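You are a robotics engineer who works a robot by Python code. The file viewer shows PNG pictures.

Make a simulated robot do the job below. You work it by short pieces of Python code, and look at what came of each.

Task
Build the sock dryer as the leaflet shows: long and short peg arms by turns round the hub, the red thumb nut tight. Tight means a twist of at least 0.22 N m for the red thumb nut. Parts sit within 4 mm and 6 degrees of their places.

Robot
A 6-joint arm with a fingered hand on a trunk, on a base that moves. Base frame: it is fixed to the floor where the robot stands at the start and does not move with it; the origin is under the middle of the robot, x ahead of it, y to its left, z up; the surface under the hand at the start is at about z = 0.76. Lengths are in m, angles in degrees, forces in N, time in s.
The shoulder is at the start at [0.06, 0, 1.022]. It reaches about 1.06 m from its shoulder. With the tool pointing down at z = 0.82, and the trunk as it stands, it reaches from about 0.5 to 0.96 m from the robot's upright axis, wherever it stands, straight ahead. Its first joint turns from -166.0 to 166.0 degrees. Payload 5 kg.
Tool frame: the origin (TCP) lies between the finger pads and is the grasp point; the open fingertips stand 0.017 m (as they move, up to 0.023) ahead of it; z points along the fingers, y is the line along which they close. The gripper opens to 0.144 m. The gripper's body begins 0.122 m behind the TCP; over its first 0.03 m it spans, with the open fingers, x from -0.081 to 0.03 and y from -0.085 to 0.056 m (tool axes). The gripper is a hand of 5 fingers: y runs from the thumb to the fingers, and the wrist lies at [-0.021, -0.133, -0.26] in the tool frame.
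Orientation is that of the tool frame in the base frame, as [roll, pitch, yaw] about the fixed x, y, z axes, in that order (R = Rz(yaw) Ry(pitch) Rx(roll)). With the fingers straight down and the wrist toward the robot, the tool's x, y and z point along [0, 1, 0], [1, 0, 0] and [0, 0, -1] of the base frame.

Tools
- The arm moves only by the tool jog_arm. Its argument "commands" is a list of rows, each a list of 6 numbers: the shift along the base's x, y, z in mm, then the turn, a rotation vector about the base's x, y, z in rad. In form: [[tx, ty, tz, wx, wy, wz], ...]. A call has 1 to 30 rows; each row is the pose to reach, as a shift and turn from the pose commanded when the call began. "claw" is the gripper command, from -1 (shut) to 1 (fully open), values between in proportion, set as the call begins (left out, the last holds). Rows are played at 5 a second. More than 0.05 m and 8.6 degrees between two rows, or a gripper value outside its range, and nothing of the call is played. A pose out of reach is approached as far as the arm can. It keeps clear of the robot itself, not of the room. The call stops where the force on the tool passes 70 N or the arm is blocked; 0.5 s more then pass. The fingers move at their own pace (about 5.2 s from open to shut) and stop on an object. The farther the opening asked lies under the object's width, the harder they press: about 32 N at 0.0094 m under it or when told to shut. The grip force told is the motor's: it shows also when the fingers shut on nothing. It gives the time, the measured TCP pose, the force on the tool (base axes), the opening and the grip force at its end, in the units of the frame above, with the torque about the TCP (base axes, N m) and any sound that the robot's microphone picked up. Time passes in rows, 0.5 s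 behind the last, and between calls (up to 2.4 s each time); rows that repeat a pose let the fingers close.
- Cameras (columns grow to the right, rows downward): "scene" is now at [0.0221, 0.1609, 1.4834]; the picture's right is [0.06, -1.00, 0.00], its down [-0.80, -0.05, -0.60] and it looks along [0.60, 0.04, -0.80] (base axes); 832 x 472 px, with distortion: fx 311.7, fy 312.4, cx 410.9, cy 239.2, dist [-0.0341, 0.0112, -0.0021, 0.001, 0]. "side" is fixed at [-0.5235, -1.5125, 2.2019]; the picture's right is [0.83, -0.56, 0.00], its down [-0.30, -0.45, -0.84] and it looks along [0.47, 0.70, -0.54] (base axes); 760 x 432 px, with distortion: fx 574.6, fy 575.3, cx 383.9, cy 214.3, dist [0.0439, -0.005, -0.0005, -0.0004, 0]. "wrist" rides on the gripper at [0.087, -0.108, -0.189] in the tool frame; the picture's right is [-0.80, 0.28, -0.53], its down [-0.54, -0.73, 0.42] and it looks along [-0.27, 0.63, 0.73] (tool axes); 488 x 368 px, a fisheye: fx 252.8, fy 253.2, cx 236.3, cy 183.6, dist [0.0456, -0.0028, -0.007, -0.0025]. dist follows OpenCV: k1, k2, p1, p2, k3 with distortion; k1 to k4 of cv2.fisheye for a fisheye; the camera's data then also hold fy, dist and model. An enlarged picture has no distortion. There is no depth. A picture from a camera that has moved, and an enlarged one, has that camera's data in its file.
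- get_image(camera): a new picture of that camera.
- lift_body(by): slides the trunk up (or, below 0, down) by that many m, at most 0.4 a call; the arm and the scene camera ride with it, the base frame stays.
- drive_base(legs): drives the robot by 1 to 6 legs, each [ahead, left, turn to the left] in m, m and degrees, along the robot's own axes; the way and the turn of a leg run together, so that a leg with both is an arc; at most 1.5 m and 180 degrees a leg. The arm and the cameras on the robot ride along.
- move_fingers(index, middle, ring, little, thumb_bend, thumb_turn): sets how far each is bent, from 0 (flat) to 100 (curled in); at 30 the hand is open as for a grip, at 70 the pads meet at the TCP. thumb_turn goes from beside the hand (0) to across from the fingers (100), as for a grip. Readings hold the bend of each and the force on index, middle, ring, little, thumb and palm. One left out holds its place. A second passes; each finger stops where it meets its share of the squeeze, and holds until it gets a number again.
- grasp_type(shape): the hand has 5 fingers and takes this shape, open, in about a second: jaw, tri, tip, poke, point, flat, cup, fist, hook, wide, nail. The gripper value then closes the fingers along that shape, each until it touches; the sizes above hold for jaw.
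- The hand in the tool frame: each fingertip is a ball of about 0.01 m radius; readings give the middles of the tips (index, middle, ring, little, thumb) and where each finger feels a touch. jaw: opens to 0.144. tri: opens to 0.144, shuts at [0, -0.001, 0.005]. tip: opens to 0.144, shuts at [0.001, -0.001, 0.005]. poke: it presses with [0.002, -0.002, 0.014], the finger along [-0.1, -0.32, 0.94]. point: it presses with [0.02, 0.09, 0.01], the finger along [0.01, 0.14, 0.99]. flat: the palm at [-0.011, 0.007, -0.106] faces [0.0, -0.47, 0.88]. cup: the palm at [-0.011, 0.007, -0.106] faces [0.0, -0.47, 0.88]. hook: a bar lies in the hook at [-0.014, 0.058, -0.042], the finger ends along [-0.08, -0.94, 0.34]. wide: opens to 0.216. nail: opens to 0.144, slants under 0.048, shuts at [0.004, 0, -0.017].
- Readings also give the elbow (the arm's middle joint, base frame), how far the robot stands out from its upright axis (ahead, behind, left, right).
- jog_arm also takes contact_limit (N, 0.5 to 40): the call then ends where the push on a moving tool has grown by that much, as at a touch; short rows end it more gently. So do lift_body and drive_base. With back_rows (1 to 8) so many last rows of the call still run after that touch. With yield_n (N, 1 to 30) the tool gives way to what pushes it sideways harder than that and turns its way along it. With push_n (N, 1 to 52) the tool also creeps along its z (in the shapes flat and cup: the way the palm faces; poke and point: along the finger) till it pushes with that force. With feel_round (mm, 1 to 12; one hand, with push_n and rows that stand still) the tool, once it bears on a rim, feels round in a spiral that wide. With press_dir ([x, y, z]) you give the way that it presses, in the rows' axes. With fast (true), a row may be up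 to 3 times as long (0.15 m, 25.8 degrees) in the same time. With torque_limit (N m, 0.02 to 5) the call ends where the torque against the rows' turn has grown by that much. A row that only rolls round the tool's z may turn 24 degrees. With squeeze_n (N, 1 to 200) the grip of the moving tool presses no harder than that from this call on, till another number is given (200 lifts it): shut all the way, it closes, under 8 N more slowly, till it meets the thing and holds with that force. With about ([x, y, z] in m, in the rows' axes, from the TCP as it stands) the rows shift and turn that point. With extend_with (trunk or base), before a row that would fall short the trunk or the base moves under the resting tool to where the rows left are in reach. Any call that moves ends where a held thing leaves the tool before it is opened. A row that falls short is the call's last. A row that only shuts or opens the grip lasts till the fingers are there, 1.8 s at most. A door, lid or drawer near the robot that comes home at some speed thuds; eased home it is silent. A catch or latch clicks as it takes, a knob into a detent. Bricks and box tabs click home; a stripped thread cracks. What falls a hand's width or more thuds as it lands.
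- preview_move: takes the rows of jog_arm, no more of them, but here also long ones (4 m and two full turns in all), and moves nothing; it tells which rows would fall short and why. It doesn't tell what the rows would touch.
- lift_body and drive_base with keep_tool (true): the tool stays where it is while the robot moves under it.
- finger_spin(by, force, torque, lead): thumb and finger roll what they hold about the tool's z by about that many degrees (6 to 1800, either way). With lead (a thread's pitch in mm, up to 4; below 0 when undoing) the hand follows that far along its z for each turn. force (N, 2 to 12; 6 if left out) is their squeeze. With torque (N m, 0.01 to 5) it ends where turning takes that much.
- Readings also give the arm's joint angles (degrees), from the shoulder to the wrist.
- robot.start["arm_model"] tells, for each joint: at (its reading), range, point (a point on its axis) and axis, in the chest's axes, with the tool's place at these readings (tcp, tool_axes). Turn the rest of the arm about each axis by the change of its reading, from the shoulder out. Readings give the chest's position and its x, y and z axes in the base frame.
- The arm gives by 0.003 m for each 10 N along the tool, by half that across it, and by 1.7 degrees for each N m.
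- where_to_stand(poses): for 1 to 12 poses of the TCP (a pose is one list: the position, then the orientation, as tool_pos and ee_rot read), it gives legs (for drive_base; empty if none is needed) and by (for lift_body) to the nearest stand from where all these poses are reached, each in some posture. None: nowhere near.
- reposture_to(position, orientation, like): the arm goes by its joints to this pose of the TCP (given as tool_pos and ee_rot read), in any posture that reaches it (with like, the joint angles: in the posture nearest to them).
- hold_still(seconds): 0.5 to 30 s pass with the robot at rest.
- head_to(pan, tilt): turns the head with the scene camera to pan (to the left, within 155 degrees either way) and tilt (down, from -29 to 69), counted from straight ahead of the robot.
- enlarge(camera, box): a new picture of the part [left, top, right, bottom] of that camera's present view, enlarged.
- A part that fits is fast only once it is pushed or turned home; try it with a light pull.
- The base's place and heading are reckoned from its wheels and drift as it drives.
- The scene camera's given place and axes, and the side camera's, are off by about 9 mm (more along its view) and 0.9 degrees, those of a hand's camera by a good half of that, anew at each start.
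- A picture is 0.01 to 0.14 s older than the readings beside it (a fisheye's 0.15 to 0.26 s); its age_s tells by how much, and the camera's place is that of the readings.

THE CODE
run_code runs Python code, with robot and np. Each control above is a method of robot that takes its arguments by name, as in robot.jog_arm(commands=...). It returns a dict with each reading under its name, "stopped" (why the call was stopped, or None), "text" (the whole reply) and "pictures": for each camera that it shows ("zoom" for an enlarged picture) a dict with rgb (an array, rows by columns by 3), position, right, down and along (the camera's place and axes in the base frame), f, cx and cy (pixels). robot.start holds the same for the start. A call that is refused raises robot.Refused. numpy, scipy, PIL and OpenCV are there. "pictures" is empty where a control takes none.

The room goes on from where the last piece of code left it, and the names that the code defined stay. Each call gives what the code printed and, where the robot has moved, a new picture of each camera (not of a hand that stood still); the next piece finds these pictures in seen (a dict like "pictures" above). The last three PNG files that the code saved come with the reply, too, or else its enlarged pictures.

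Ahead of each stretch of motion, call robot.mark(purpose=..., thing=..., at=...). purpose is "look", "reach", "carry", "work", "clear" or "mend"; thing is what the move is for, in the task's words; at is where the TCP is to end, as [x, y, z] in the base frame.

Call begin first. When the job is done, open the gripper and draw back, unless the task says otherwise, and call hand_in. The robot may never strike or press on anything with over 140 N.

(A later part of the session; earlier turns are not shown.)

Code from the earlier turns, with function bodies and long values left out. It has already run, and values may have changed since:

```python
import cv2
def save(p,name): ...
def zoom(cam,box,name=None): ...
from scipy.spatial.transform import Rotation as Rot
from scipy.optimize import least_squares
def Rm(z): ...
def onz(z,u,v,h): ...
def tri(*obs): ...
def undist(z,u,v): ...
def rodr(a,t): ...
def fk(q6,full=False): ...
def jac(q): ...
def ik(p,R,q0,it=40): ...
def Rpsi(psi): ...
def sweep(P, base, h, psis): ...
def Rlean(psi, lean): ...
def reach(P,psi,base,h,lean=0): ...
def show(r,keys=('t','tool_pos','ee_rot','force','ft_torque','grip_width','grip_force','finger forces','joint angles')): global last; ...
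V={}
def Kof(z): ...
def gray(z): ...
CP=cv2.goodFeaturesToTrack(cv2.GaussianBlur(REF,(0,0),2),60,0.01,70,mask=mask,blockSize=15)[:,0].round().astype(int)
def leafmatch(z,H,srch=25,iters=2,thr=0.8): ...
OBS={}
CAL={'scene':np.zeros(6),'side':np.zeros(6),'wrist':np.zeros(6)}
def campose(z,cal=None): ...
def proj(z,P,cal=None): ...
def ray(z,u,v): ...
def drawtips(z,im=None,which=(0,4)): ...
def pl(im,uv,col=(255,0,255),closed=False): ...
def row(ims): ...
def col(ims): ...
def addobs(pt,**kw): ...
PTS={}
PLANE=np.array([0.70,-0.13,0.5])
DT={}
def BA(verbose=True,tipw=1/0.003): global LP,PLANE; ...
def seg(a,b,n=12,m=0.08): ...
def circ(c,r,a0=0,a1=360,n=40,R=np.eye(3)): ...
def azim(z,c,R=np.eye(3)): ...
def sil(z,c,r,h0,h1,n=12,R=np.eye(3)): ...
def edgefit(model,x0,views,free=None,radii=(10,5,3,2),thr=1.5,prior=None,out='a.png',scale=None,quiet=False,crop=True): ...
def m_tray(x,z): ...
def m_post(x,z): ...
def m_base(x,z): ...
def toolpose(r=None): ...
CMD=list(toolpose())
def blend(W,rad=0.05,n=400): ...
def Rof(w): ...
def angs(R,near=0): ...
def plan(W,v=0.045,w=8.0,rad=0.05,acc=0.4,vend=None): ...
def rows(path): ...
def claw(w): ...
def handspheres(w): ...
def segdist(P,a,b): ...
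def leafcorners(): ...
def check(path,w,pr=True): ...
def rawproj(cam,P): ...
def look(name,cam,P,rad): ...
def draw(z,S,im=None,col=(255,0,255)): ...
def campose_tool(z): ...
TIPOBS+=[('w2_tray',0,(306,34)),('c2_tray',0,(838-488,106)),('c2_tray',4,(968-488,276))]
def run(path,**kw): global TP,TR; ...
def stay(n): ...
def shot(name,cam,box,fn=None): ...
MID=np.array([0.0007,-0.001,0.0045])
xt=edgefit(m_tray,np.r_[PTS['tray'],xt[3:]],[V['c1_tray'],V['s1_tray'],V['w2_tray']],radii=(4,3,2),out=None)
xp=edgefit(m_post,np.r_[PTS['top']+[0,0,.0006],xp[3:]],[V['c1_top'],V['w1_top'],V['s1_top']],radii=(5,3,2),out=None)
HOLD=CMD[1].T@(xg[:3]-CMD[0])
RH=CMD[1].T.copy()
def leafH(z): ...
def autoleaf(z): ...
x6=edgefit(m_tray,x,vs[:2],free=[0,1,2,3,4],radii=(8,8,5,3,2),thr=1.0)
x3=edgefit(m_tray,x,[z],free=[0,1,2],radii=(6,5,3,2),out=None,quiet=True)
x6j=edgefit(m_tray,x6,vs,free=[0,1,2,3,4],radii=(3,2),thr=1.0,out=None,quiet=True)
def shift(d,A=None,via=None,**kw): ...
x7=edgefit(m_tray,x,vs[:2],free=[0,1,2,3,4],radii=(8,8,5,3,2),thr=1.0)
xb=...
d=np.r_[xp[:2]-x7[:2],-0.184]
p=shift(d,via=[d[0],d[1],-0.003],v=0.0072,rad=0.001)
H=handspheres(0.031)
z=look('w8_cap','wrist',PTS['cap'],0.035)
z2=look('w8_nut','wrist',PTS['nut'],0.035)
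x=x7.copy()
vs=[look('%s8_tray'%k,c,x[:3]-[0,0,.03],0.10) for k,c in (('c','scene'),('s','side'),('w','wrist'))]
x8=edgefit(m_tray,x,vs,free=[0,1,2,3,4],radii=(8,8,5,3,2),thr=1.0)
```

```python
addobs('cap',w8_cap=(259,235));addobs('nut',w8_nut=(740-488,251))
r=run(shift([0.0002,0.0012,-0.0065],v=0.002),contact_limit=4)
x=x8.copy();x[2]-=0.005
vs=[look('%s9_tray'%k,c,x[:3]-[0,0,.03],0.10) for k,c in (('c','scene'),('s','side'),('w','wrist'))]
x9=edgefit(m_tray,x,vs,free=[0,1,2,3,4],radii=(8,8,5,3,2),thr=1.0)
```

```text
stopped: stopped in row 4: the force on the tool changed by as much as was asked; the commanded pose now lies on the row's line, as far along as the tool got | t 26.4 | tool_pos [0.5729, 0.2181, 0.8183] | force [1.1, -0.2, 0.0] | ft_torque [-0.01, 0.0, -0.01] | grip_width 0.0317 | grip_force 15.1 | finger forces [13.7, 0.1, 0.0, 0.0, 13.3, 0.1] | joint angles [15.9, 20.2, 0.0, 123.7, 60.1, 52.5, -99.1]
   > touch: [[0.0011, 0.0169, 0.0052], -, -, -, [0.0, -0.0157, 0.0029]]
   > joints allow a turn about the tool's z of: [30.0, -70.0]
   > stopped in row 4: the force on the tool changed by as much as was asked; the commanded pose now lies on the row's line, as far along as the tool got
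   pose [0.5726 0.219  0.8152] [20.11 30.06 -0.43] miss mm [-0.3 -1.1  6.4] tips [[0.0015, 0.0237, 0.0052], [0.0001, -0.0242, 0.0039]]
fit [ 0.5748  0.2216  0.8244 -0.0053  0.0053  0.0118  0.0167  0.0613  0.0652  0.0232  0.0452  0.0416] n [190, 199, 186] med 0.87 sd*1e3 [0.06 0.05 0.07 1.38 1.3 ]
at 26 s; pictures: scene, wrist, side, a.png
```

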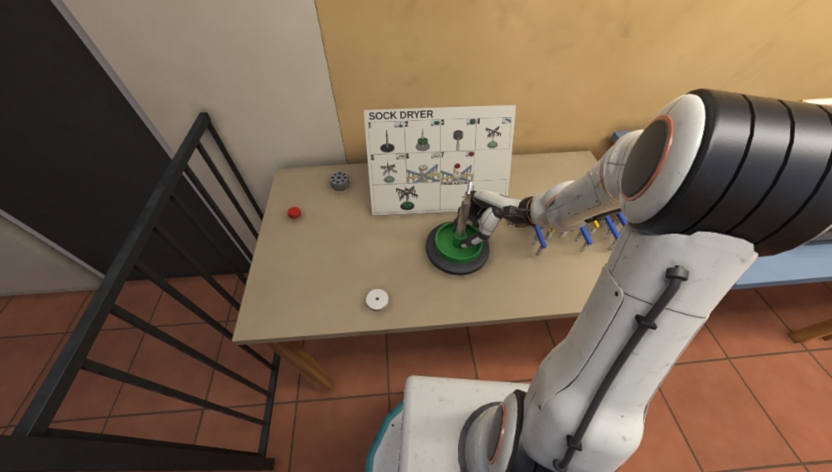

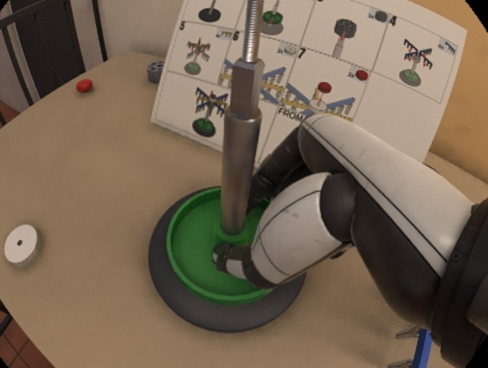

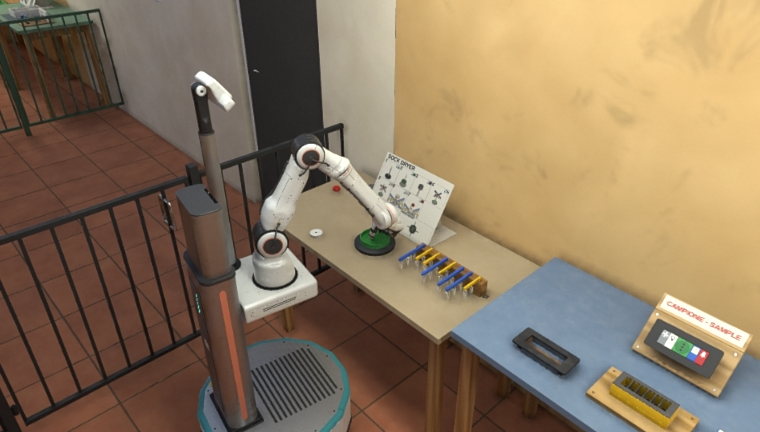

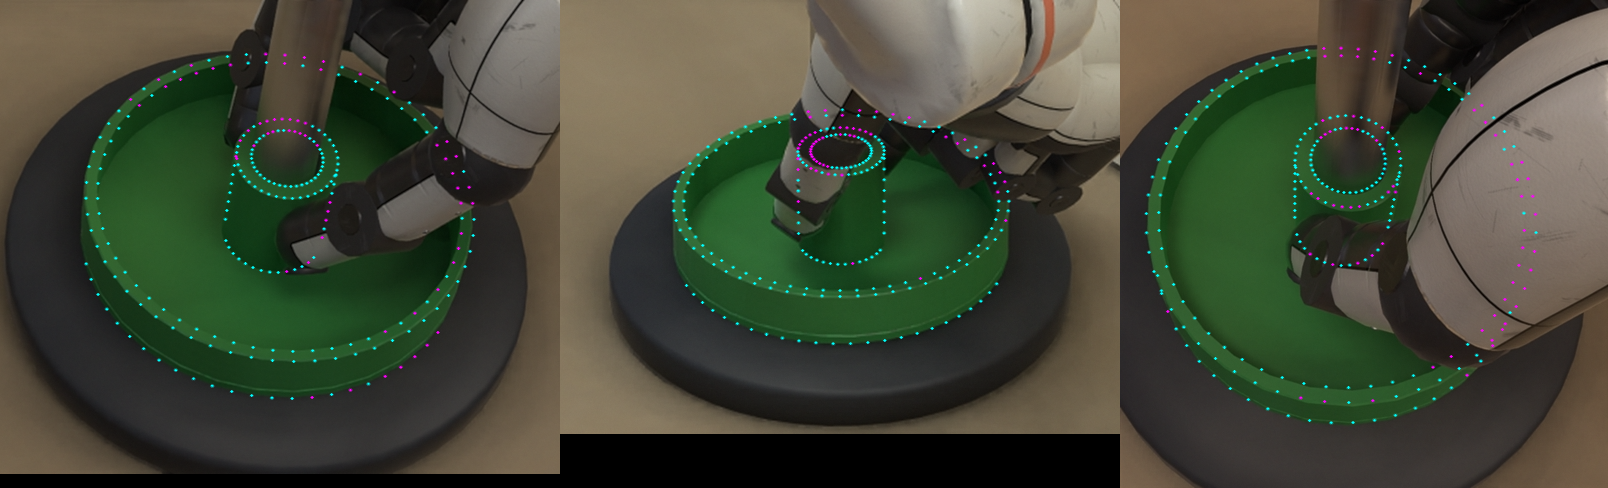

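```python
ims=[]
for k in ['c1_stand','w1_stand','s1_stand']:
    z=V[k];a=azim(z,xp[:3]);u=proj(z,np.r_[xp[:2],0.777]).astype(int);s=8
    im=cv2.resize(z['rgb'][u[1]-30:u[1]+30,u[0]-30:u[0]+30],None,fx=s,fy=s,interpolation=cv2.INTER_CUBIC);im=np.clip(im*2.5,0,255).astype(np.uint8)
    for h,cl in ((0.774,(255,0,0)),(0.779,(0,255,0))):
        pl(im,(proj(z,circ(np.r_[xp[:2],h],0.011,a-80,a+80)[:,:3])-(u-30)+.5)*s-.5,cl)
    ims.append(im)
save(row(ims),'a.png')
z=look('s9b','side',np.r_[xp[:2],0.78]+[-.04,-.05,0],0.04);save(np.clip(z['rgb']*1.8,0,255).astype(np.uint8),'b.png')
z=look('s9c','side',np.r_[xp[:2],0.86]+[0,-.07,0],0.17);save(z,'c.png')
```

```text
at 26 s; pictures: a.png, b.png, c.png
```

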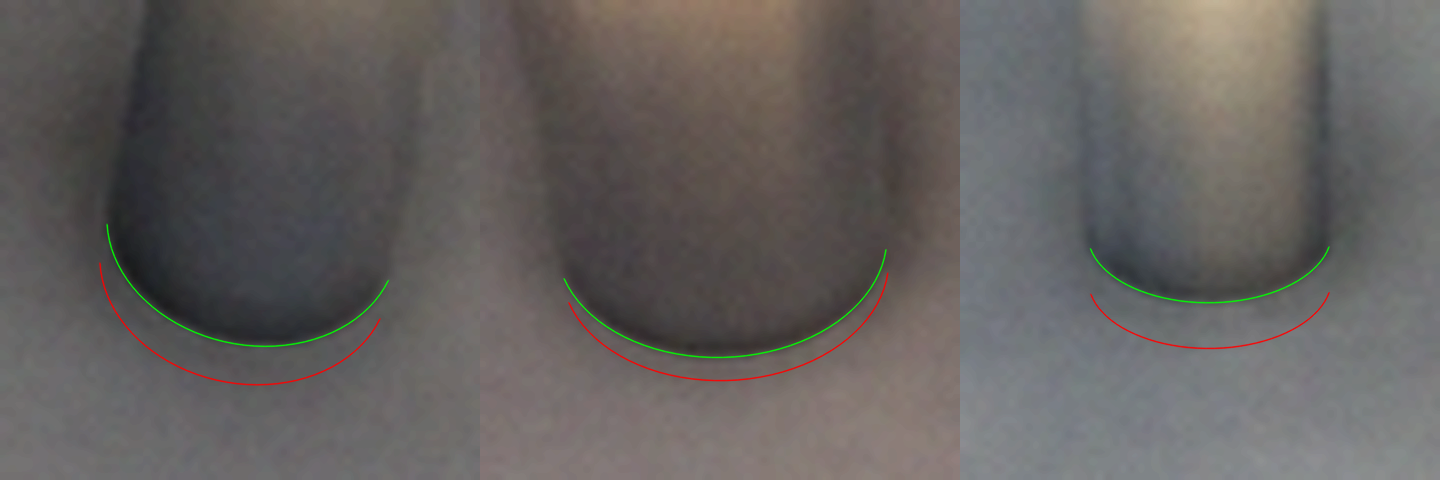

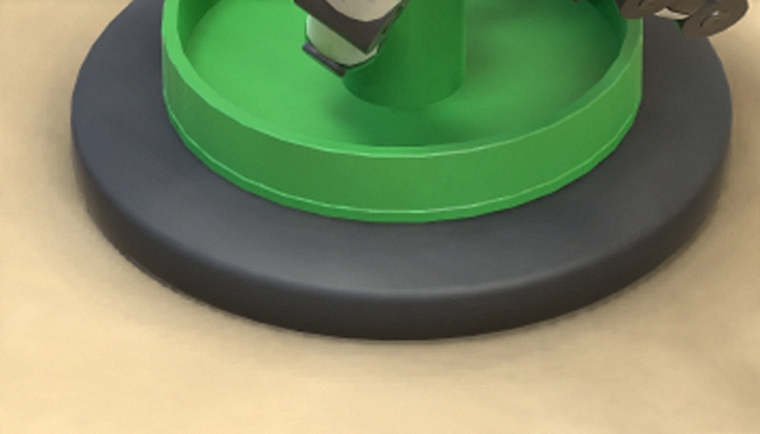

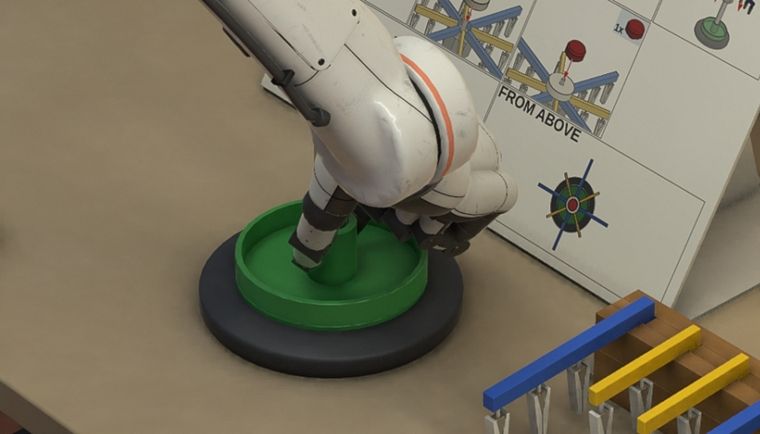

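```python
import inspect
addobs('base',**{k:proj(V[k],xb[:3]) for k in ['c1_stand','w1_stand','s1_stand']})
LOOSE={7.5:8,8.8:8,14.9:3,17.2:3}
EXTRA=[lambda P:(P['base']-P['top'])[:2]/0.0002, lambda P:np.array([(P['rackBL']-P['rackBR'])[2]/0.0004]),
       lambda P:(P['htray']-V['w6_tray']['tp']-V['w6_tray']['tR']@[0.0004,0.0003,0.0046])[:2]/0.0007]
def BA(verbose=True,tipw=1/0.003):
    global PLANE,LP
    names=sorted({p for o in OBS.values() for p in o if p[0]!='L'})
    for n in names:
        if n not in PTS: PTS[n]=tri(*[(V[k],*o[n]) for k,o in OBS.items() if n in o])[0]
    ts=sorted({V[k]['t'] for k,o in OBS.items() if V[k]['cam']=='wrist' and len(o)})
    x0=np.r_[CAL['scene'],CAL['side'],CAL['wrist'],PLANE,np.ravel([PTS[n] for n in names]),np.zeros(6*len(ts))]
    zr=V['c1_leaf'];uv=np.array([OBS['c1_leaf']['L%d'%i] for i in range(len(CP))])
    dr=np.c_[(uv[:,0]+.5-zr['cx'])/zr['f'],(uv[:,1]+.5-zr['cy'])/zr['f'],np.ones(len(uv))]
    n0=21+3*len(names)
    def unpack(x):
        cal=dict(scene=x[:6],side=x[6:12],wrist=x[12:18]);o,R=campose(zr,cal);d=dr@R.T
        n=np.array([1,-x[19],-x[20]]);L=o+d*((n@(np.array([x[18],0.25,0.75])-o))/(d@n))[:,None]
        P={'L%d'%i:L[i] for i in range(len(L))};P.update({nm:x[21+3*i:24+3*i] for i,nm in enumerate(names)})
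        return cal,P,L,{t:x[n0+6*i:n0+6*i+6] for i,t in enumerate(ts)}
    def res(x,rep=False):
        cal,P,L,dt=unpack(x);out=[]
        for k,o in OBS.items():
            if k.startswith('c1_leaf') or not o: continue
            z=V[k];c=dict(cal)
            if z['cam']=='wrist': c['wrist']=cal['wrist']+dt[z['t']]
            e=proj(z,np.array([P[n] for n in o]),c)-np.array(list(o.values()))
            s=np.array([0.3 if n[0]=='L' else 1.0 for n in o])[:,None]
            if rep: print(k,len(o),np.sqrt((e**2).mean()).round(2),end='; ')
            out.append((e/s).ravel())
        for k,i,p in TIPOBS:
            z=V[k];Pt=z['tp']+z['tR']@z['tips'][i];e=(proj(z,Pt,cal)-p)/z['f']*np.linalg.norm(Pt-z['position']);out.append(e*tipw)
            if rep: print(k,i,(e*1000).round(1),end='; ')
        out+=[f(P) for f in EXTRA]
        if rep: print('extra',[f(P).round(1) for f in EXTRA])
        sg=np.array([.007,.007,.012,.012,.012,.012])
        out+=[x[:6]/sg,x[6:12]/sg/1.3,x[12:18]/sg/0.6]+[d/np.array([.0002]*3+[.0003]*3)/LOOSE.get(t,1) for t,d in dt.items()]
        return np.concatenate(out)
    s=least_squares(res,x0,x_scale=0.01,loss='soft_l1',f_scale=2)
    cal,P,LP,dt=unpack(s.x);CAL.update(cal);PLANE=s.x[18:21];PTS.update({n:P[n] for n in names});DT.update(dt)
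    sd=np.sqrt(np.diag(np.linalg.inv(s.jac.T@s.jac)))
    if verbose:
        res(s.x,True);print()
        for i,c in enumerate(['scene','side','wrist']): print(c,(CAL[c][:3]*1000).round(1),np.degrees(CAL[c][3:]).round(2),'sd',(sd[6*i:6*i+3]*1000).round(1),np.degrees(sd[6*i+3:6*i+6]).round(2))
        for i,n in enumerate(names):
            if 'tr' not in n: print(n,PTS[n],(sd[21+3*i:24+3*i]*1000).round(1))
        print('plane',PLANE,{t:(d*1000).round(2).tolist() for t,d in dt.items()})
BA()
xp=edgefit(m_post,np.r_[PTS['top']+[0,0,.0004],xp[3:]],[V['c1_top'],V['w1_top'],V['s1_top']],radii=(5,3,2),out=None);print(np.degrees(xp[3]))
def rect(c,ex,ey,a,b,n=6):
    P=[c+ex*a+ey*b,c-ex*a+ey*b,c-ex*a-ey*b,c+ex*a-ey*b];return [seg(P[i-1],P[i],n,0.15) for i in range(4)]
def Rpose(x): return Rot.from_rotvec([x[3],x[4],0]).as_matrix()@rodr([0,0,1],x[5])
def m_hub(x,z):
    c=x[:3];R=Rpose(x);af,h,sq_,r1,a1,b1,r2,a2,b2=x[6:15];o=campose(z)[0];E=rect(c,R[:,0],R[:,1],sq_,sq_);F=[]
    u=lambda a:R@np.array([np.cos(a),np.sin(a),0])
    for k in range(8):
        a=k*np.pi/4;rr,aa,bb=(r1,a1,b1) if k%2==0 else (r2,a2,b2)
        E+=rect(c+rr*u(a),u(a),u(a+np.pi/2),aa,bb)
        p,q=[c+af/np.cos(np.pi/8)*u(a+s*np.pi/8) for s in (-1,1)];E.append(seg(p,q,8))
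        v=u(a)@(o-p)>0.02*np.linalg.norm(o-p);v2=u(a+np.pi/4)@(o-q)>0.02*np.linalg.norm(o-p)
        F.append(np.c_[seg(p-h*R[:,2],q-h*R[:,2],8),np.full(8,v)]);F.append(np.c_[seg(q,q-h*R[:,2],8),np.full(8,v or v2)])
    E=np.vstack(E);return np.vstack([np.c_[E,np.ones(len(E))]]+F)
s=look('s9_hub','side',[0.795,0.61,0.78],0.045);c=look('c9_hub','scene',[0.795,0.61,0.78],0.045)
P,e=tri((V['c1_hub'],397,178),(V['w7_leaf'],40,265),(V['s2_leaf'],218,161));print(P,e)
xh=edgefit(m_hub,[*onz(V['c1_hub'],397,178,0.7895),0,0,np.radians(3.5),.027,.030,.0065,.0188,.0055,.0055,.0188,.0055,.004],[V['c1_hub']],free=[0,1]+list(range(5,15)),radii=(10,8,5,3,2),out='b.png')
xh=edgefit(m_hub,xh,[V['c1_hub'],c,s],free=[0,1,2]+list(range(5,15)),radii=(10,8,5,3,2));print(np.degrees(xh[5]),xh[6:]*1000)
```

```text
w1_leaf 59 0.06; s1_leaf 28 0.09; c1_top 1 0.69; w1_top 1 0.85; s1_top 1 0.41; c1_cap 1 1.29; s1_cap 1 0.55; c1_nut 1 0.32; s1_nut 1 0.29; c1_tray 5 0.23; s1_tray 5 0.18; c1_rack 2 0.41; w1_rack 1 0.63; s1_rack 2 0.3; s2_leaf 60 0.04; w2_tray 5 0.11; w2_fl 1 0.04; c1_fl 1 0.13; w3_tray 5 0.15; w6_leaf 27 0.07; w6_cap 1 0.65; w6_nut 1 2.96; w6_tFL 1 0.22; w6_rackBL 1 0.05; c6_tray 5 0.27; s6_tray 5 0.3; w6_tray 5 0.53; w7_leaf 34 0.04; w8_leaf 50 0.07; w8_cap 1 0.59; w8_nut 1 0.53; c1_stand 1 0.34; w1_stand 1 0.31; s1_stand 1 0.42; c1_hand 4 [ 0.  -3.3]; c1_hand 0 [1.5 0.6]; w1_hand 4 [ 1.9 -3.5]; w1_hand 0 [-0.3  2. ]; s1_hand 4 [ 1.5 -0.3]; w2_tray 0 [ 0.2 -0.8]; c2_tray 0 [-2.6  0.2]; c2_tray 4 [-1.1 -1.7]; extra [array([ 0.3, -0.4]), array([0.1]), array([ 0.9, -2.1])]

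scene [-3.1 -7.5  1.7] [ 0.25 -0.41 -0.51] sd [1.  1.2 0.9] [0.07 0.08 0.05]
side [-3.4  3.1  0.7] [ 0.42 -0.24 -0.44] sd [3. 3. 4.] [0.07 0.07 0.06]
wrist [  1.9   3.6 -11.8] [ 0.29 -0.13 -0.65] sd [0.6 0.8 0.7] [0.07 0.07 0.06]
base [0.5732 0.2221 0.7748] [0.7 0.7 1.3]
cap [0.3939 0.4255 0.7726] [0.7 0.7 1.2]
nut [0.6628 0.7213 0.7807] [1.  1.1 1.2]
rackBL [0.7026 0.0493 0.8204] [1.  0.9 1.3]
rackBR [ 0.7576 -0.2897  0.8203] [1.2 1.4 1.3]
tFL [0.2641 0.7582 0.7575] [0.9 1.2 1.3]
top [0.5731 0.2222 1.0178] [0.7 0.6 0.9]
plane [ 0.6998 -0.1364  0.5824] {2.6: [-0.01, 0.12, -0.19, 0.19, -0.11, -0.32], 7.5: [1.17, 1.6, -0.38, -0.81, 0.95, -0.47], 8.8: [0.16, -1.19, -3.04, 0.5, -0.08, -0.25], 14.9: [0.3, 0.77, -0.2, -0.39, 2.33, 1.96], 17.2: [0.26, 1.01, -0.73, -1.27, 0.17, -0.52], 25.1: [-0.08, -0.35, 0.41, -0.02, -0.09, 0.2]}
fit [0.5735 0.2221 1.0181 0.1615 0.004  0.006  0.0404 0.069  0.011  0.0678 0.003 ] n [144, 143, 147] med 0.33 sd*1e3 [0.02 0.01 0.04 3.18 0.02 0.02 0.06 0.08 0.03 0.1  0.02]
9.255250021074964
[0.8106 0.611  0.789 ] [np.float64(0.4), np.float64(2.0), np.float64(1.9)]
fit [0.8104 0.6104 0.7895 0.     0.     0.0612 0.0261 0.0323 0.0064 0.0206 0.0054 0.0054 0.0206 0.0054 0.0039] n [259] med 0.15 sd*1e3 [0.02 0.02 1.02 0.06 0.47 0.04 0.03 0.03 0.03 0.03 0.03 0.03]
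fit [0.8093 0.61   0.7906 0.     0.     0.0617 0.0259 0.0357 0.0064 0.0205 0.0054 0.0054 0.0205 0.0054 0.0039] n [272, 275, 142] med 0.2 sd*1e3 [0.08 0.04 0.08 0.74 0.03 0.06 0.03 0.02 0.02 0.02 0.02 0.02 0.02]
3.5350871951102225 [25.9401 35.7016  6.3839 20.5159  5.4046  5.4164 20.5392  5.4168  3.9125]
at 26 s; pictures: b.png, a.png
```

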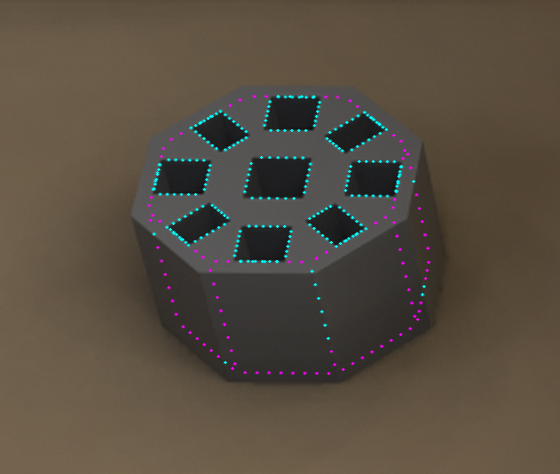

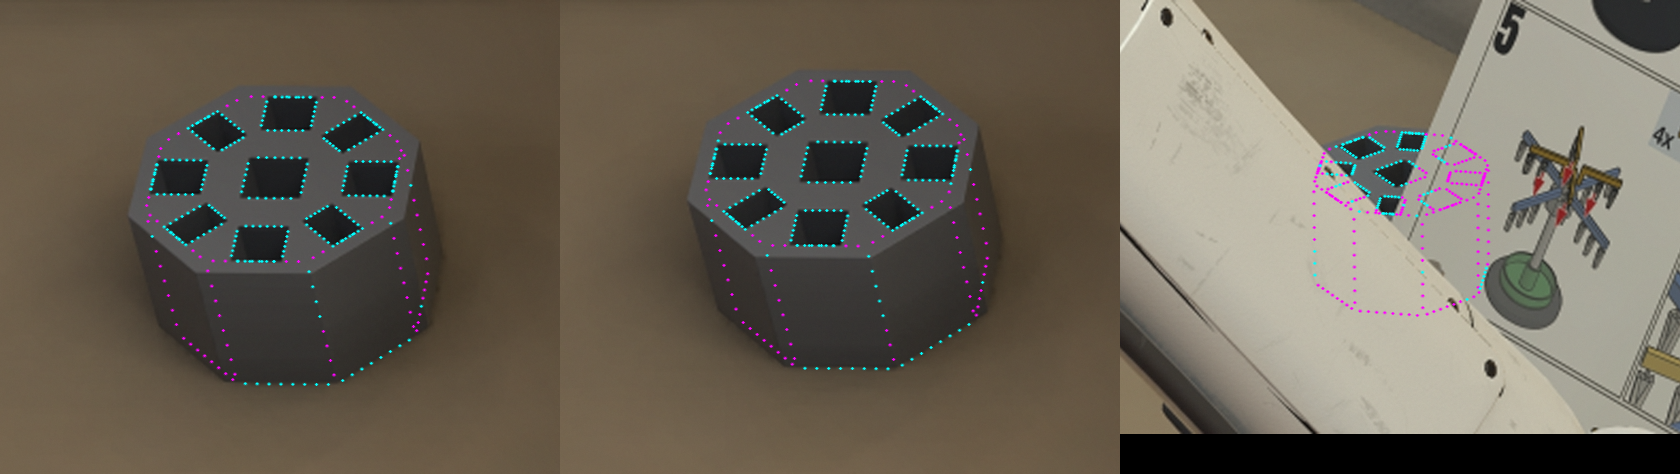

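```python
xh[6]=.0294;xh[7]=.030
xh=edgefit(m_hub,xh,[V['c1_hub'],V['s2_leaf'],V['w7_leaf']],free=[0,1,2]+list(range(5,15)),radii=(4,3,2),thr=0.8,out=None);print(np.degrees(xh[5]),xh[6:]*1000)
CMD[:]=toolpose();a0=angs(CMD[1]);side=-Rpsi(20)[:,0]
for psi in (3.5,48.5):
    R=Rpsi(psi);G=xh[:3]-[0,0,0.011]-R@MID
    p=plan([[*(CMD[0]+side*0.025+[0,0,0.06]),*a0],[*(CMD[0]+side*0.035+[0,0,0.275]),15,15],[0.70,0.52,1.09,psi,0],[*G[:2],0.96,psi,0],[*G[:2],G[2]+0.05,psi,0]],rad=[0.03,0.07,0.12,0.08])
    check(p,0.08);check(p+[(G,R)],0.08)
```

```text
fit [0.8093 0.61   0.7905 0.     0.     0.0608 0.0295 0.03   0.0064 0.0205 0.0054 0.0054 0.0205 0.0054 0.0039] n [336, 259, 329] med 0.31 sd*1e3 [0.11 0.05 0.1  0.93 0.02 0.17 0.04 0.03 0.03 0.03 0.03 0.03 0.03]
3.485851430403532 [29.4987 30.0051  6.3881 20.5293  5.4014  5.4117 20.5389  5.4243  3.9065]
rows 22 clear {'leaf': (17, 17, 46), 'post': (24, 0, 26), 'table': (55, 0, 12)} q end [-36.  61.  43. -41.  54.  31.] max dq [ 7.6  7.8  8.7  9.1  4.8 13.4] err 0.1 min sv 0.043
rows 23 clear {'leaf': (17, 17, 46), 'post': (24, 0, 26), 'table': (9, 22, 12)} q end [-36.  64.  45. -41.  49.  36.] max dq [ 7.6  7.8  8.7  9.1  4.9 13.4] err 0.1 min sv 0.043
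rows 22 clear {'leaf': (3, 20, 59), 'post': (25, 0, 26), 'table': (55, 0, 12)} q end [-28.  63.  39.   5.  51. -43.] max dq [6.3 8.  8.9 7.4 5.2 8.3] err 0.1 min sv 0.036
rows 23 clear {'leaf': (-7, 22, 79), 'post': (25, 0, 26), 'table': (9, 22, 12)} q end [-28.  66.  41.   8.  46. -44.] max dq [6.3 8.  8.9 7.4 5.3 8.3] err 0.1 min sv 0.036
at 26 s; pictures: none, as the robot has not moved
```

```python
robot.mark(purpose='clear',thing='green tray',at=(CMD[0]+side*0.035+[0,0,0.275]).tolist())
r=run(stay(2),claw=claw(0.078))
psi=3.5;R=Rpsi(psi);MID=np.array([0.0005,0.0,0.0045]);G=xh[:3]-[0,0,0.011]-R@MID
p=plan([[*(CMD[0]+side*0.025+[0,0,0.06]),*a0],[*(CMD[0]+side*0.035+[0,0,0.275]),15,15],[0.69,0.54,1.09,psi,0],[G[0]-0.01,G[1]+0.015,0.96,psi,0],[*G[:2],G[2]+0.045,psi,0]],rad=[0.03,0.07,0.12,0.08],acc=0.25)
b,Q=check(p,0.08)
if r['grip_width']>0.04 and min(v[0] for v in b.values())>0.015:
    robot.mark(purpose='reach',thing='hub',at=G.tolist());r=run(p)
```

```text
stopped: None | t 28.4 | tool_pos [0.5728, 0.2182, 0.8182] | force [0.1, 0.3, 1.1] | ft_torque [0.01, -0.02, -0.01] | grip_width 0.0763 | grip_force 0.0 | finger forces [0.0, 0.1, 0.0, 0.0, 0.0, 0.0] | joint angles [15.9, 20.2, 0.0, 123.7, 60.1, 52.5, -99.2]
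   > mean force: [0.22, 0.03, 0.23]
   > joints allow a turn about the tool's z of: [30.0, -70.0]
   pose [0.5725 0.2192 0.815 ] [20.12 30.07 -0.44] miss mm [-0.1  0.1 -0.2] tips [[-0.0003, 0.0478, 0.0051], [-0.0003, -0.05, 0.0039]]
rows 24 clear {'leaf': (26, 23, 57), 'post': (23, 0, 26), 'table': (51, 0, 12)} q end [-36.  61.  44. -41.  53.  32.] max dq [ 7.5  7.7  8.7  8.9  4.4 12.9] err 0.1 min sv 0.043
stopped: None | t 34.2 | tool_pos [0.8092, 0.6081, 0.8305] | force [-1.4, 0.0, -0.2] | ft_torque [0.03, 0.04, 0.03] | grip_width 0.0763 | grip_force 0.2 | finger forces [0.0, 0.0, 0.0, 0.0, 0.1, 0.0] | joint angles [-35.6, 60.6, 0.0, 44.2, -40.5, 53.4, 31.6]
   > joints allow a turn about the tool's z of: [20.0, -60.0]
   pose [0.8099 0.6097 0.8279] [3.55 0.   0.13] miss mm [ 0.6  0.2 -1.1] tips [[-0.0003, 0.0497, 0.0051], [-0.0003, -0.05, 0.0039]]
at 34 s; pictures: scene, wrist, side
```

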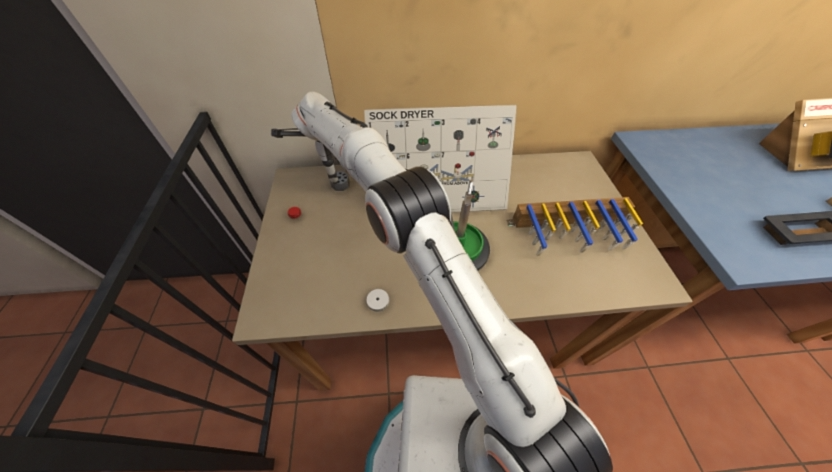

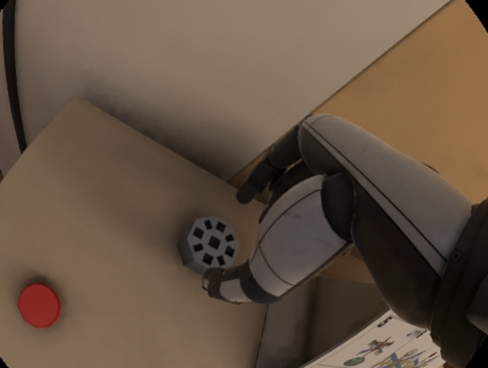

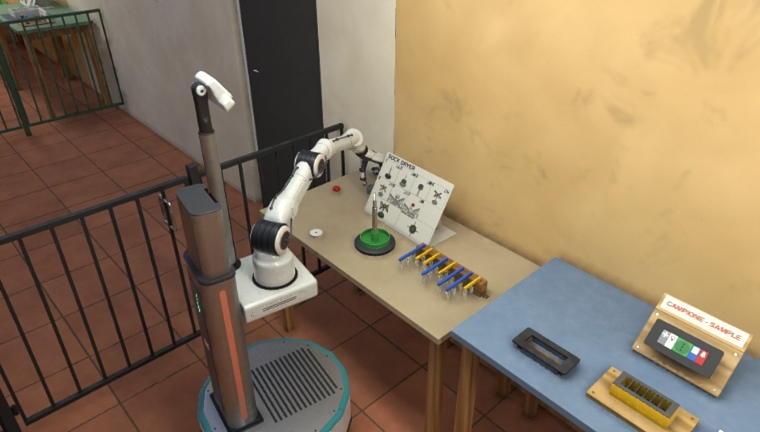

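```python
z=look('w10_hub','wrist',xh[:3],0.045);x=edgefit(m_hub,xh,[z],free=[0,1,2,5],radii=(12,8,5,3,2));print(np.degrees(x[5]),z['tp'])
look('w10_nut','wrist',PTS['nut'],0.035)
RV=[shot('c10_rackA','scene',[505,195,575,258]),shot('c10_rackB','scene',[565,192,648,255]),shot('s10_rackA','side',[394,238,454,284]),shot('s10_rackB','side',[428,256,494,304]),V['w1_rack']]
save(col(RV[:2]),'b.png');save(col(RV[2:4]),'c.png')
```

```text
fit [0.8085 0.6092 0.7901 0.     0.     0.0623 0.0295 0.03   0.0064 0.0205 0.0054 0.0054 0.0205 0.0054 0.0039] n [303] med 0.18 sd*1e3 [0.06 0.04 0.11 0.64]
3.5688543574038087 [0.8099 0.6097 0.8279]
at 34 s; pictures: a.png, b.png, c.png
```

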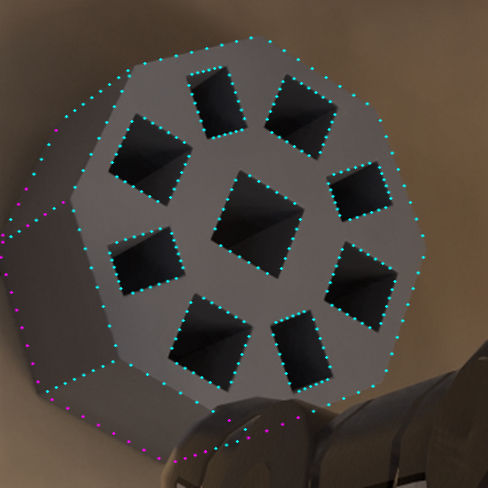

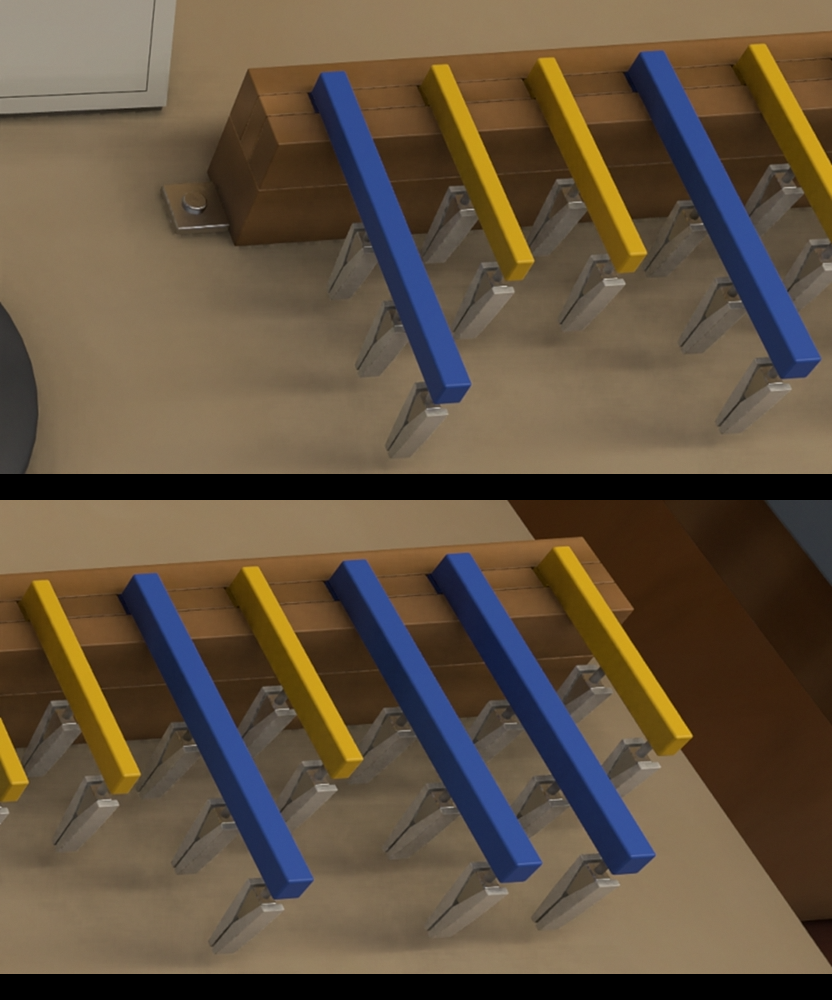

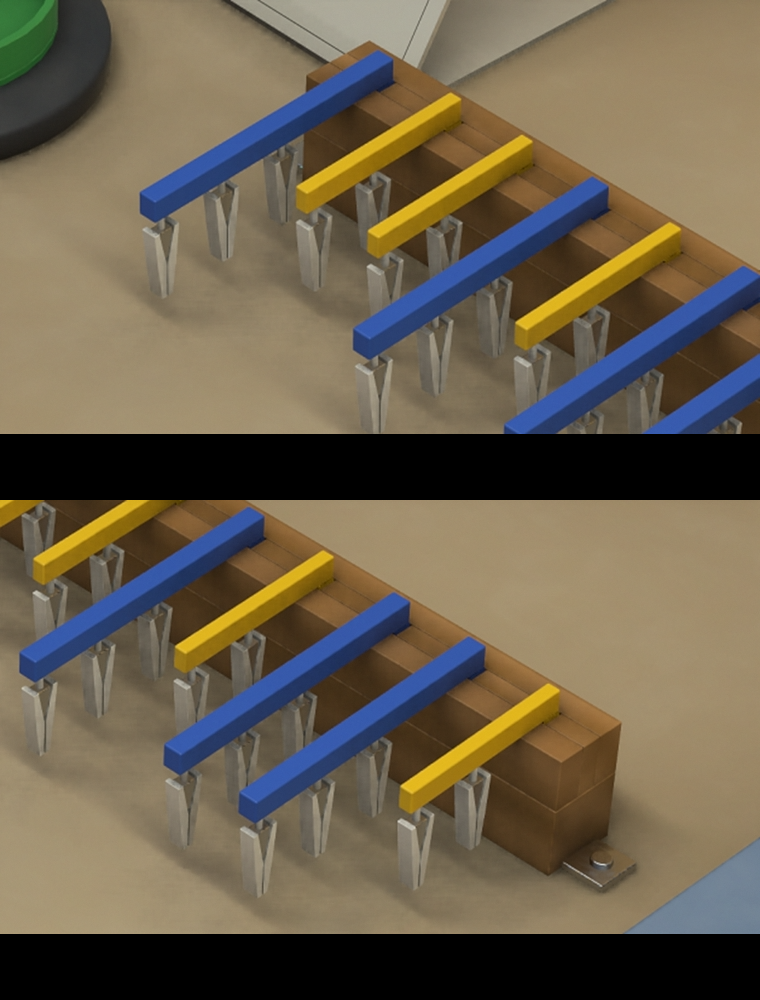

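```python
G=(xh[:3]+x[:3])/2-[0,0,0.011]-R@(MID+[0,0.001,0])
r=run(plan([[*G,3.5,0]],v=0.014,acc=0.25))
r=run(stay(1),claw=-1,squeeze_n=20)
z=look('w11_hub','wrist',xh[:3],0.045);x=edgefit(m_hub,xh,[z],free=[0,1,2,3,4,5],radii=(12,8,5,3,2));print(np.degrees(x[3:6]),z['tp'])
print(z['tR'].T@(x[:3]-z['tp']))
```

```text
stopped: None | t 35.9 | tool_pos [0.8061, 0.607, 0.7869] | force [-0.7, 0.4, -0.2] | ft_torque [-0.02, -0.03, -0.01] | grip_width 0.0763 | grip_force 0.0 | finger forces [0.0, 0.1, 0.0, 0.0, 0.0, 0.0] | joint angles [-35.6, 62.5, 0.0, 47.0, -41.4, 48.5, 36.3]
   > joints allow a turn about the tool's z of: [20.0, -60.0]
   pose [0.8071 0.6099 0.7852] [ 3.56 -0.02  0.13] miss mm [-0.9  0.9  1.4] tips [[-0.0003, 0.0497, 0.0051], [-0.0003, -0.05, 0.0039]]
stopped: None | t 37.6 | tool_pos [0.806, 0.607, 0.7869] | force [0.0, 0.4, 1.0] | ft_torque [0.0, 0.04, -0.01] | grip_width 0.0537 | grip_force 20.2 | finger forces [18.5, 0.0, 0.0, 0.0, 18.5, 0.1] | joint angles [-35.6, 62.5, 0.0, 47.0, -41.4, 48.5, 36.3]
   > mean force: [0.12, -0.07, -0.18]
   > touch: [[-0.001, 0.0286, 0.0046], -, -, -, [0.0002, -0.0297, 0.0038]]
   > joints allow a turn about the tool's z of: [20.0, -60.0]
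   pose [0.8068 0.6099 0.7852] [ 3.55 -0.03  0.14] miss mm [-0.2  0.1  0. ] tips [[-0.0005, 0.0362, 0.0046], [-0.0001, -0.0379, 0.0038]]
fit [ 0.8066  0.6117  0.7913  0.002  -0.0002  0.065   0.0295  0.03    0.0064  0.0205  0.0054  0.0054  0.0205  0.0054  0.0039] n [288] med 0.21 sd*1e3 [0.11 0.06 0.17 1.59 1.68 0.89]
[ 0.1139 -0.0113  3.7232] [0.8068 0.6099 0.7852]
[ 0.0017 -0.0001 -0.0062]
at 38 s; pictures: scene, wrist, side, a.png
```

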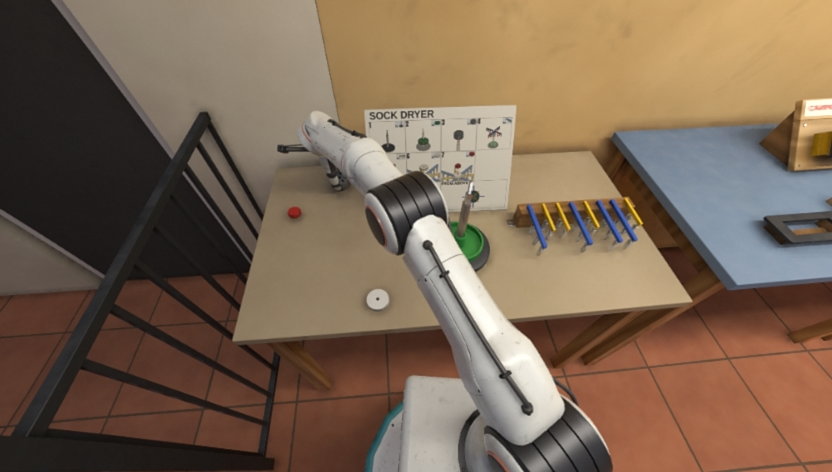

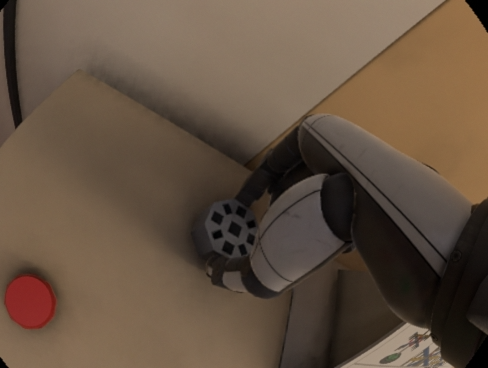

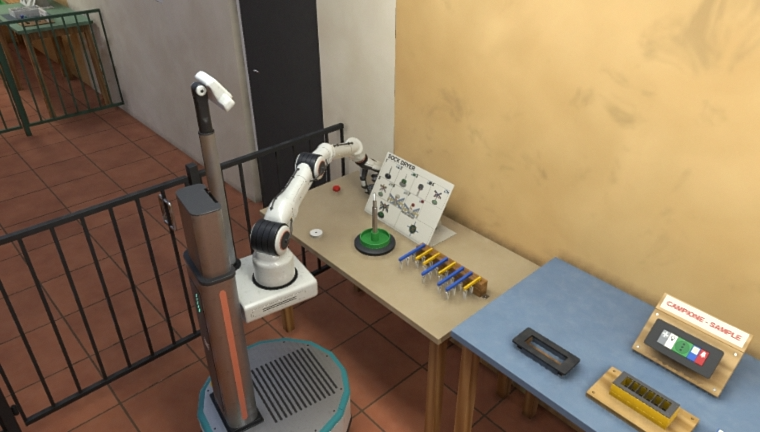

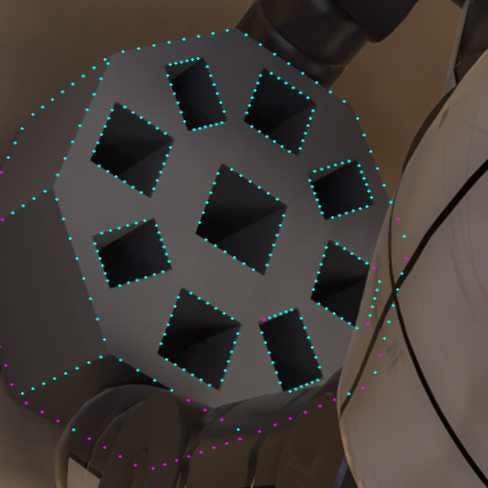

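```python
def grab(x):
    global HOLD,RH
    HOLD=CMD[1].T@(x[:3]-CMD[0]);RH=CMD[1].T@Rpose(x)
def toolfor(P,yaw,near=None):
    R=rodr([0,0,1],yaw)@RH.T;return np.r_[np.array(P)-R@HOLD,angs(R,angs(CMD[1])[0] if near is None else near)]
def held(x):
    x=np.array(x,float).copy();x[:3]=CMD[0]+CMD[1]@HOLD;R=CMD[1]@RH
    t=np.cross([0,0,1],R[:,2]);s=np.linalg.norm(t);t=t/(s+1e-12)*np.arcsin(min(1,s));Rz=Rot.from_rotvec(t).as_matrix().T@R
    y=np.arctan2(Rz[1,0],Rz[0,0]);x[3:6]=[t[0],t[1],y];return x
grab(x);xh1=x
T=toolfor(xp[:3]+[0,0,0.030+0.008],xp[3]);a0=angs(CMD[1])
p=plan([[*(CMD[0]+[0,0,0.04]),*a0],[CMD[0][0]-0.015,CMD[0][1]+0.012,0.95,*a0],[0.68,0.50,1.08,*T[3:]],[*(T[:3]+[0,0,0.025]),*T[3:]],T],rad=[0.02,0.08,0.12,0.025],acc=0.2,v=0.04)
b,Q=check(p,0.056)
robot.mark(purpose='carry',thing='hub',at=(T[:3]-[0,0,0.076]).tolist())
r=run(p)
x=held(xh1);vs=[look('%s12_hub'%k,c,x[:3]-[0,0,.02],0.055) for k,c in (('c','scene'),('s','side'),('w','wrist'))]
x12=edgefit(m_hub,x,vs[:2],free=[0,1,2,3,4,5],radii=(8,8,5,3,2),thr=1.0);print(np.degrees(x12[3:6]))
xw=edgefit(m_hub,x,vs[2:],free=[0,1,2,3,4,5],radii=(8,8,5,3,2),thr=1.0,out='b.png');print(np.degrees(xw[3:6]),x[:3],np.degrees(x[3:6]))
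```

```text
rows 21 clear {'leaf': (23, 6, 49), 'post': (34, 20, 12), 'table': (19, 0, 12)} q end [ -4. -13. 118.  -7.  45. -19.] max dq [4.4 7.  7.8 4.  4.4 6.1] err 0.0 min sv 0.05
stopped: None | t 42.8 | tool_pos [0.5745, 0.2182, 1.0509] | force [-0.6, 0.1, -0.9] | ft_torque [-0.02, -0.02, 0.02] | grip_width 0.0522 | grip_force 19.6 | finger forces [18.3, 0.0, 0.0, 0.0, 18.3, 0.0] | joint angles [-4.0, -13.0, 0.0, 117.3, -7.1, 45.0, -19.3]
   > touch: [[0.0012, 0.0288, 0.0059], -, -, -, [-0.0006, -0.0296, 0.0038]]
   > joints allow a turn about the tool's z of: [150.0, -110.0]
   pose [0.5749 0.2203 1.0484] [ 8.96 -0.08 -0.06] miss mm [ 1.1 -0.1 -1.5] tips [[0.0012, 0.0354, 0.0058], [-0.0001, -0.0379, 0.0038]]
fit [ 0.5754  0.2219  1.0542 -0.0139  0.0109  0.1603  0.0295  0.03    0.0064  0.0205  0.0054  0.0054  0.0205  0.0054  0.0039] n [104, 157] med 0.74 sd*1e3 [0.06 0.04 0.05 2.58 2.28 2.36]
[-0.7936  0.6229  9.1868]
fit [ 0.5757  0.2207  1.0529  0.0391 -0.0511  0.1645  0.0295  0.03    0.0064  0.0205  0.0054  0.0054  0.0205  0.0054  0.0039] n [101] med 0.6 sd*1e3 [0.18 0.1  0.28 3.55 3.57 2.09]
[ 2.2423 -2.9285  9.4226] [0.5745 0.222  1.0546] [ 0.0986 -0.1984  9.1267]
at 43 s; pictures: scene, wrist, side, a.png, b.png
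```

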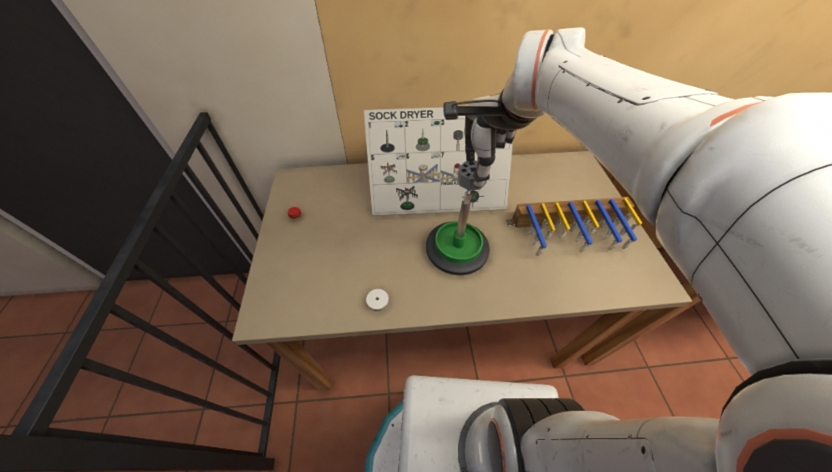

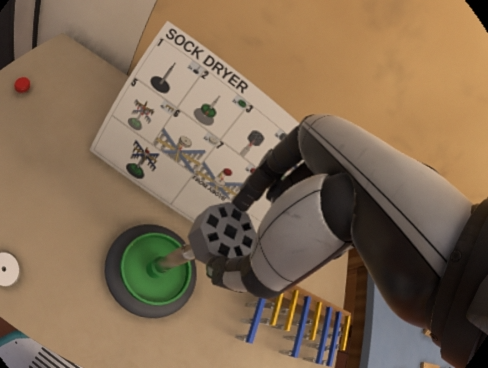

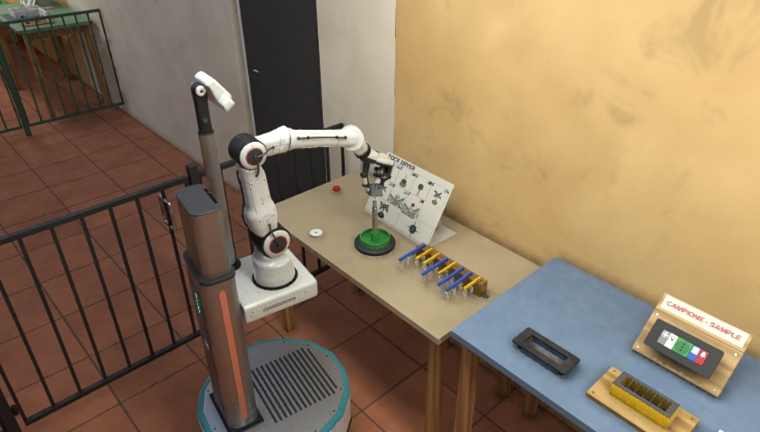

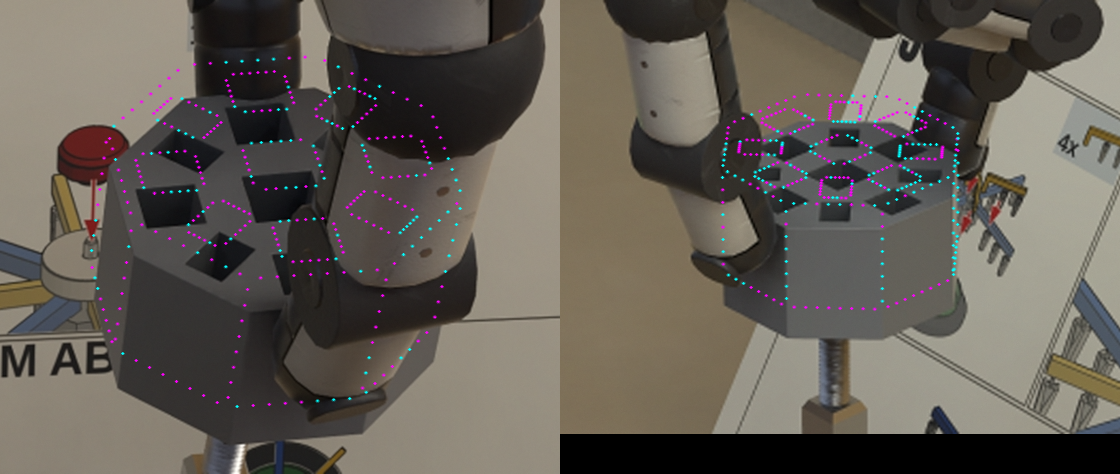

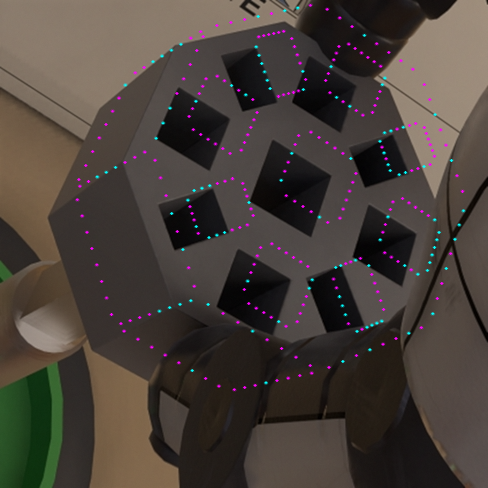

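```python
x=held(xh1);x[2]-=0.008
x12=edgefit(m_hub,x,vs[:2],free=[0,1,2,3,4,5],radii=(8,8,5,3,2),thr=1.0);print(np.degrees(x12[3:6]))
xw=edgefit(m_hub,x12,vs[2:],free=[0,1,2,3,4,5],radii=(8,8,5,3,2),thr=1.0,out=None);print(np.degrees(xw[3:6]))
vs2=[look('%s13_hub'%k,c,x[:3]-[0,0,.02],0.055) for k,c in (('c','scene'),('s','side'),('w','wrist'))]
x13=edgefit(m_hub,x12,vs2[:2],free=[0,1,2,3,4,5],radii=(8,8,5,3,2),thr=1.0);print(np.degrees(x13[3:6]))
xw=edgefit(m_hub,x13,vs2[2:],free=[0,1,2,3,4,5],radii=(8,8,5,3,2),thr=1.0,out='b.png');print(np.degrees(xw[3:6]),toolpose()[0])
ps=[look('%s13_post'%k,c,xp[:3]-[0,0,.06],0.04) for k,c in (('c','scene'),('s','side'))]
xq=edgefit(m_post,xp,ps,free=[0,1,3],radii=(6,4,3,2),out='c.png')
```

```text
fit [ 0.5744  0.2208  1.0476 -0.0314  0.0088  0.1627  0.0295  0.03    0.0064  0.0205  0.0054  0.0054  0.0205  0.0054  0.0039] n [223, 300] med 0.28 sd*1e3 [0.03 0.02 0.02 1.06 0.95 0.85]
[-1.8007  0.504   9.3215]
fit [ 0.5741  0.2221  1.0471 -0.0222  0.014   0.1622  0.0295  0.03    0.0064  0.0205  0.0054  0.0054  0.0205  0.0054  0.0039] n [305] med 0.18 sd*1e3 [0.1  0.05 0.16 1.48 1.67 0.96]
[-1.2731  0.7998  9.2915]
fit [ 0.5743  0.2208  1.0476 -0.0308  0.0081  0.1625  0.0295  0.03    0.0064  0.0205  0.0054  0.0054  0.0205  0.0054  0.0039] n [227, 301] med 0.24 sd*1e3 [0.03 0.02 0.02 1.01 0.95 0.85]
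[-1.7656  0.4626  9.3111]
fit [ 0.5741  0.2221  1.0472 -0.0226  0.0143  0.162   0.0295  0.03    0.0064  0.0205  0.0054  0.0054  0.0205  0.0054  0.0039] n [307] med 0.2 sd*1e3 [0.1  0.05 0.16 1.42 1.7  0.91]
[-1.296   0.8199  9.2816] [0.5749 0.2203 1.0484]
fit [0.5734 0.2222 1.0181 0.161  0.004  0.006  0.0404 0.069  0.011  0.0678 0.003 ] n [104, 118] med 0.32 sd*1e3 [0.04 0.02 3.82]
at 43 s; pictures: a.png, b.png, c.png
```

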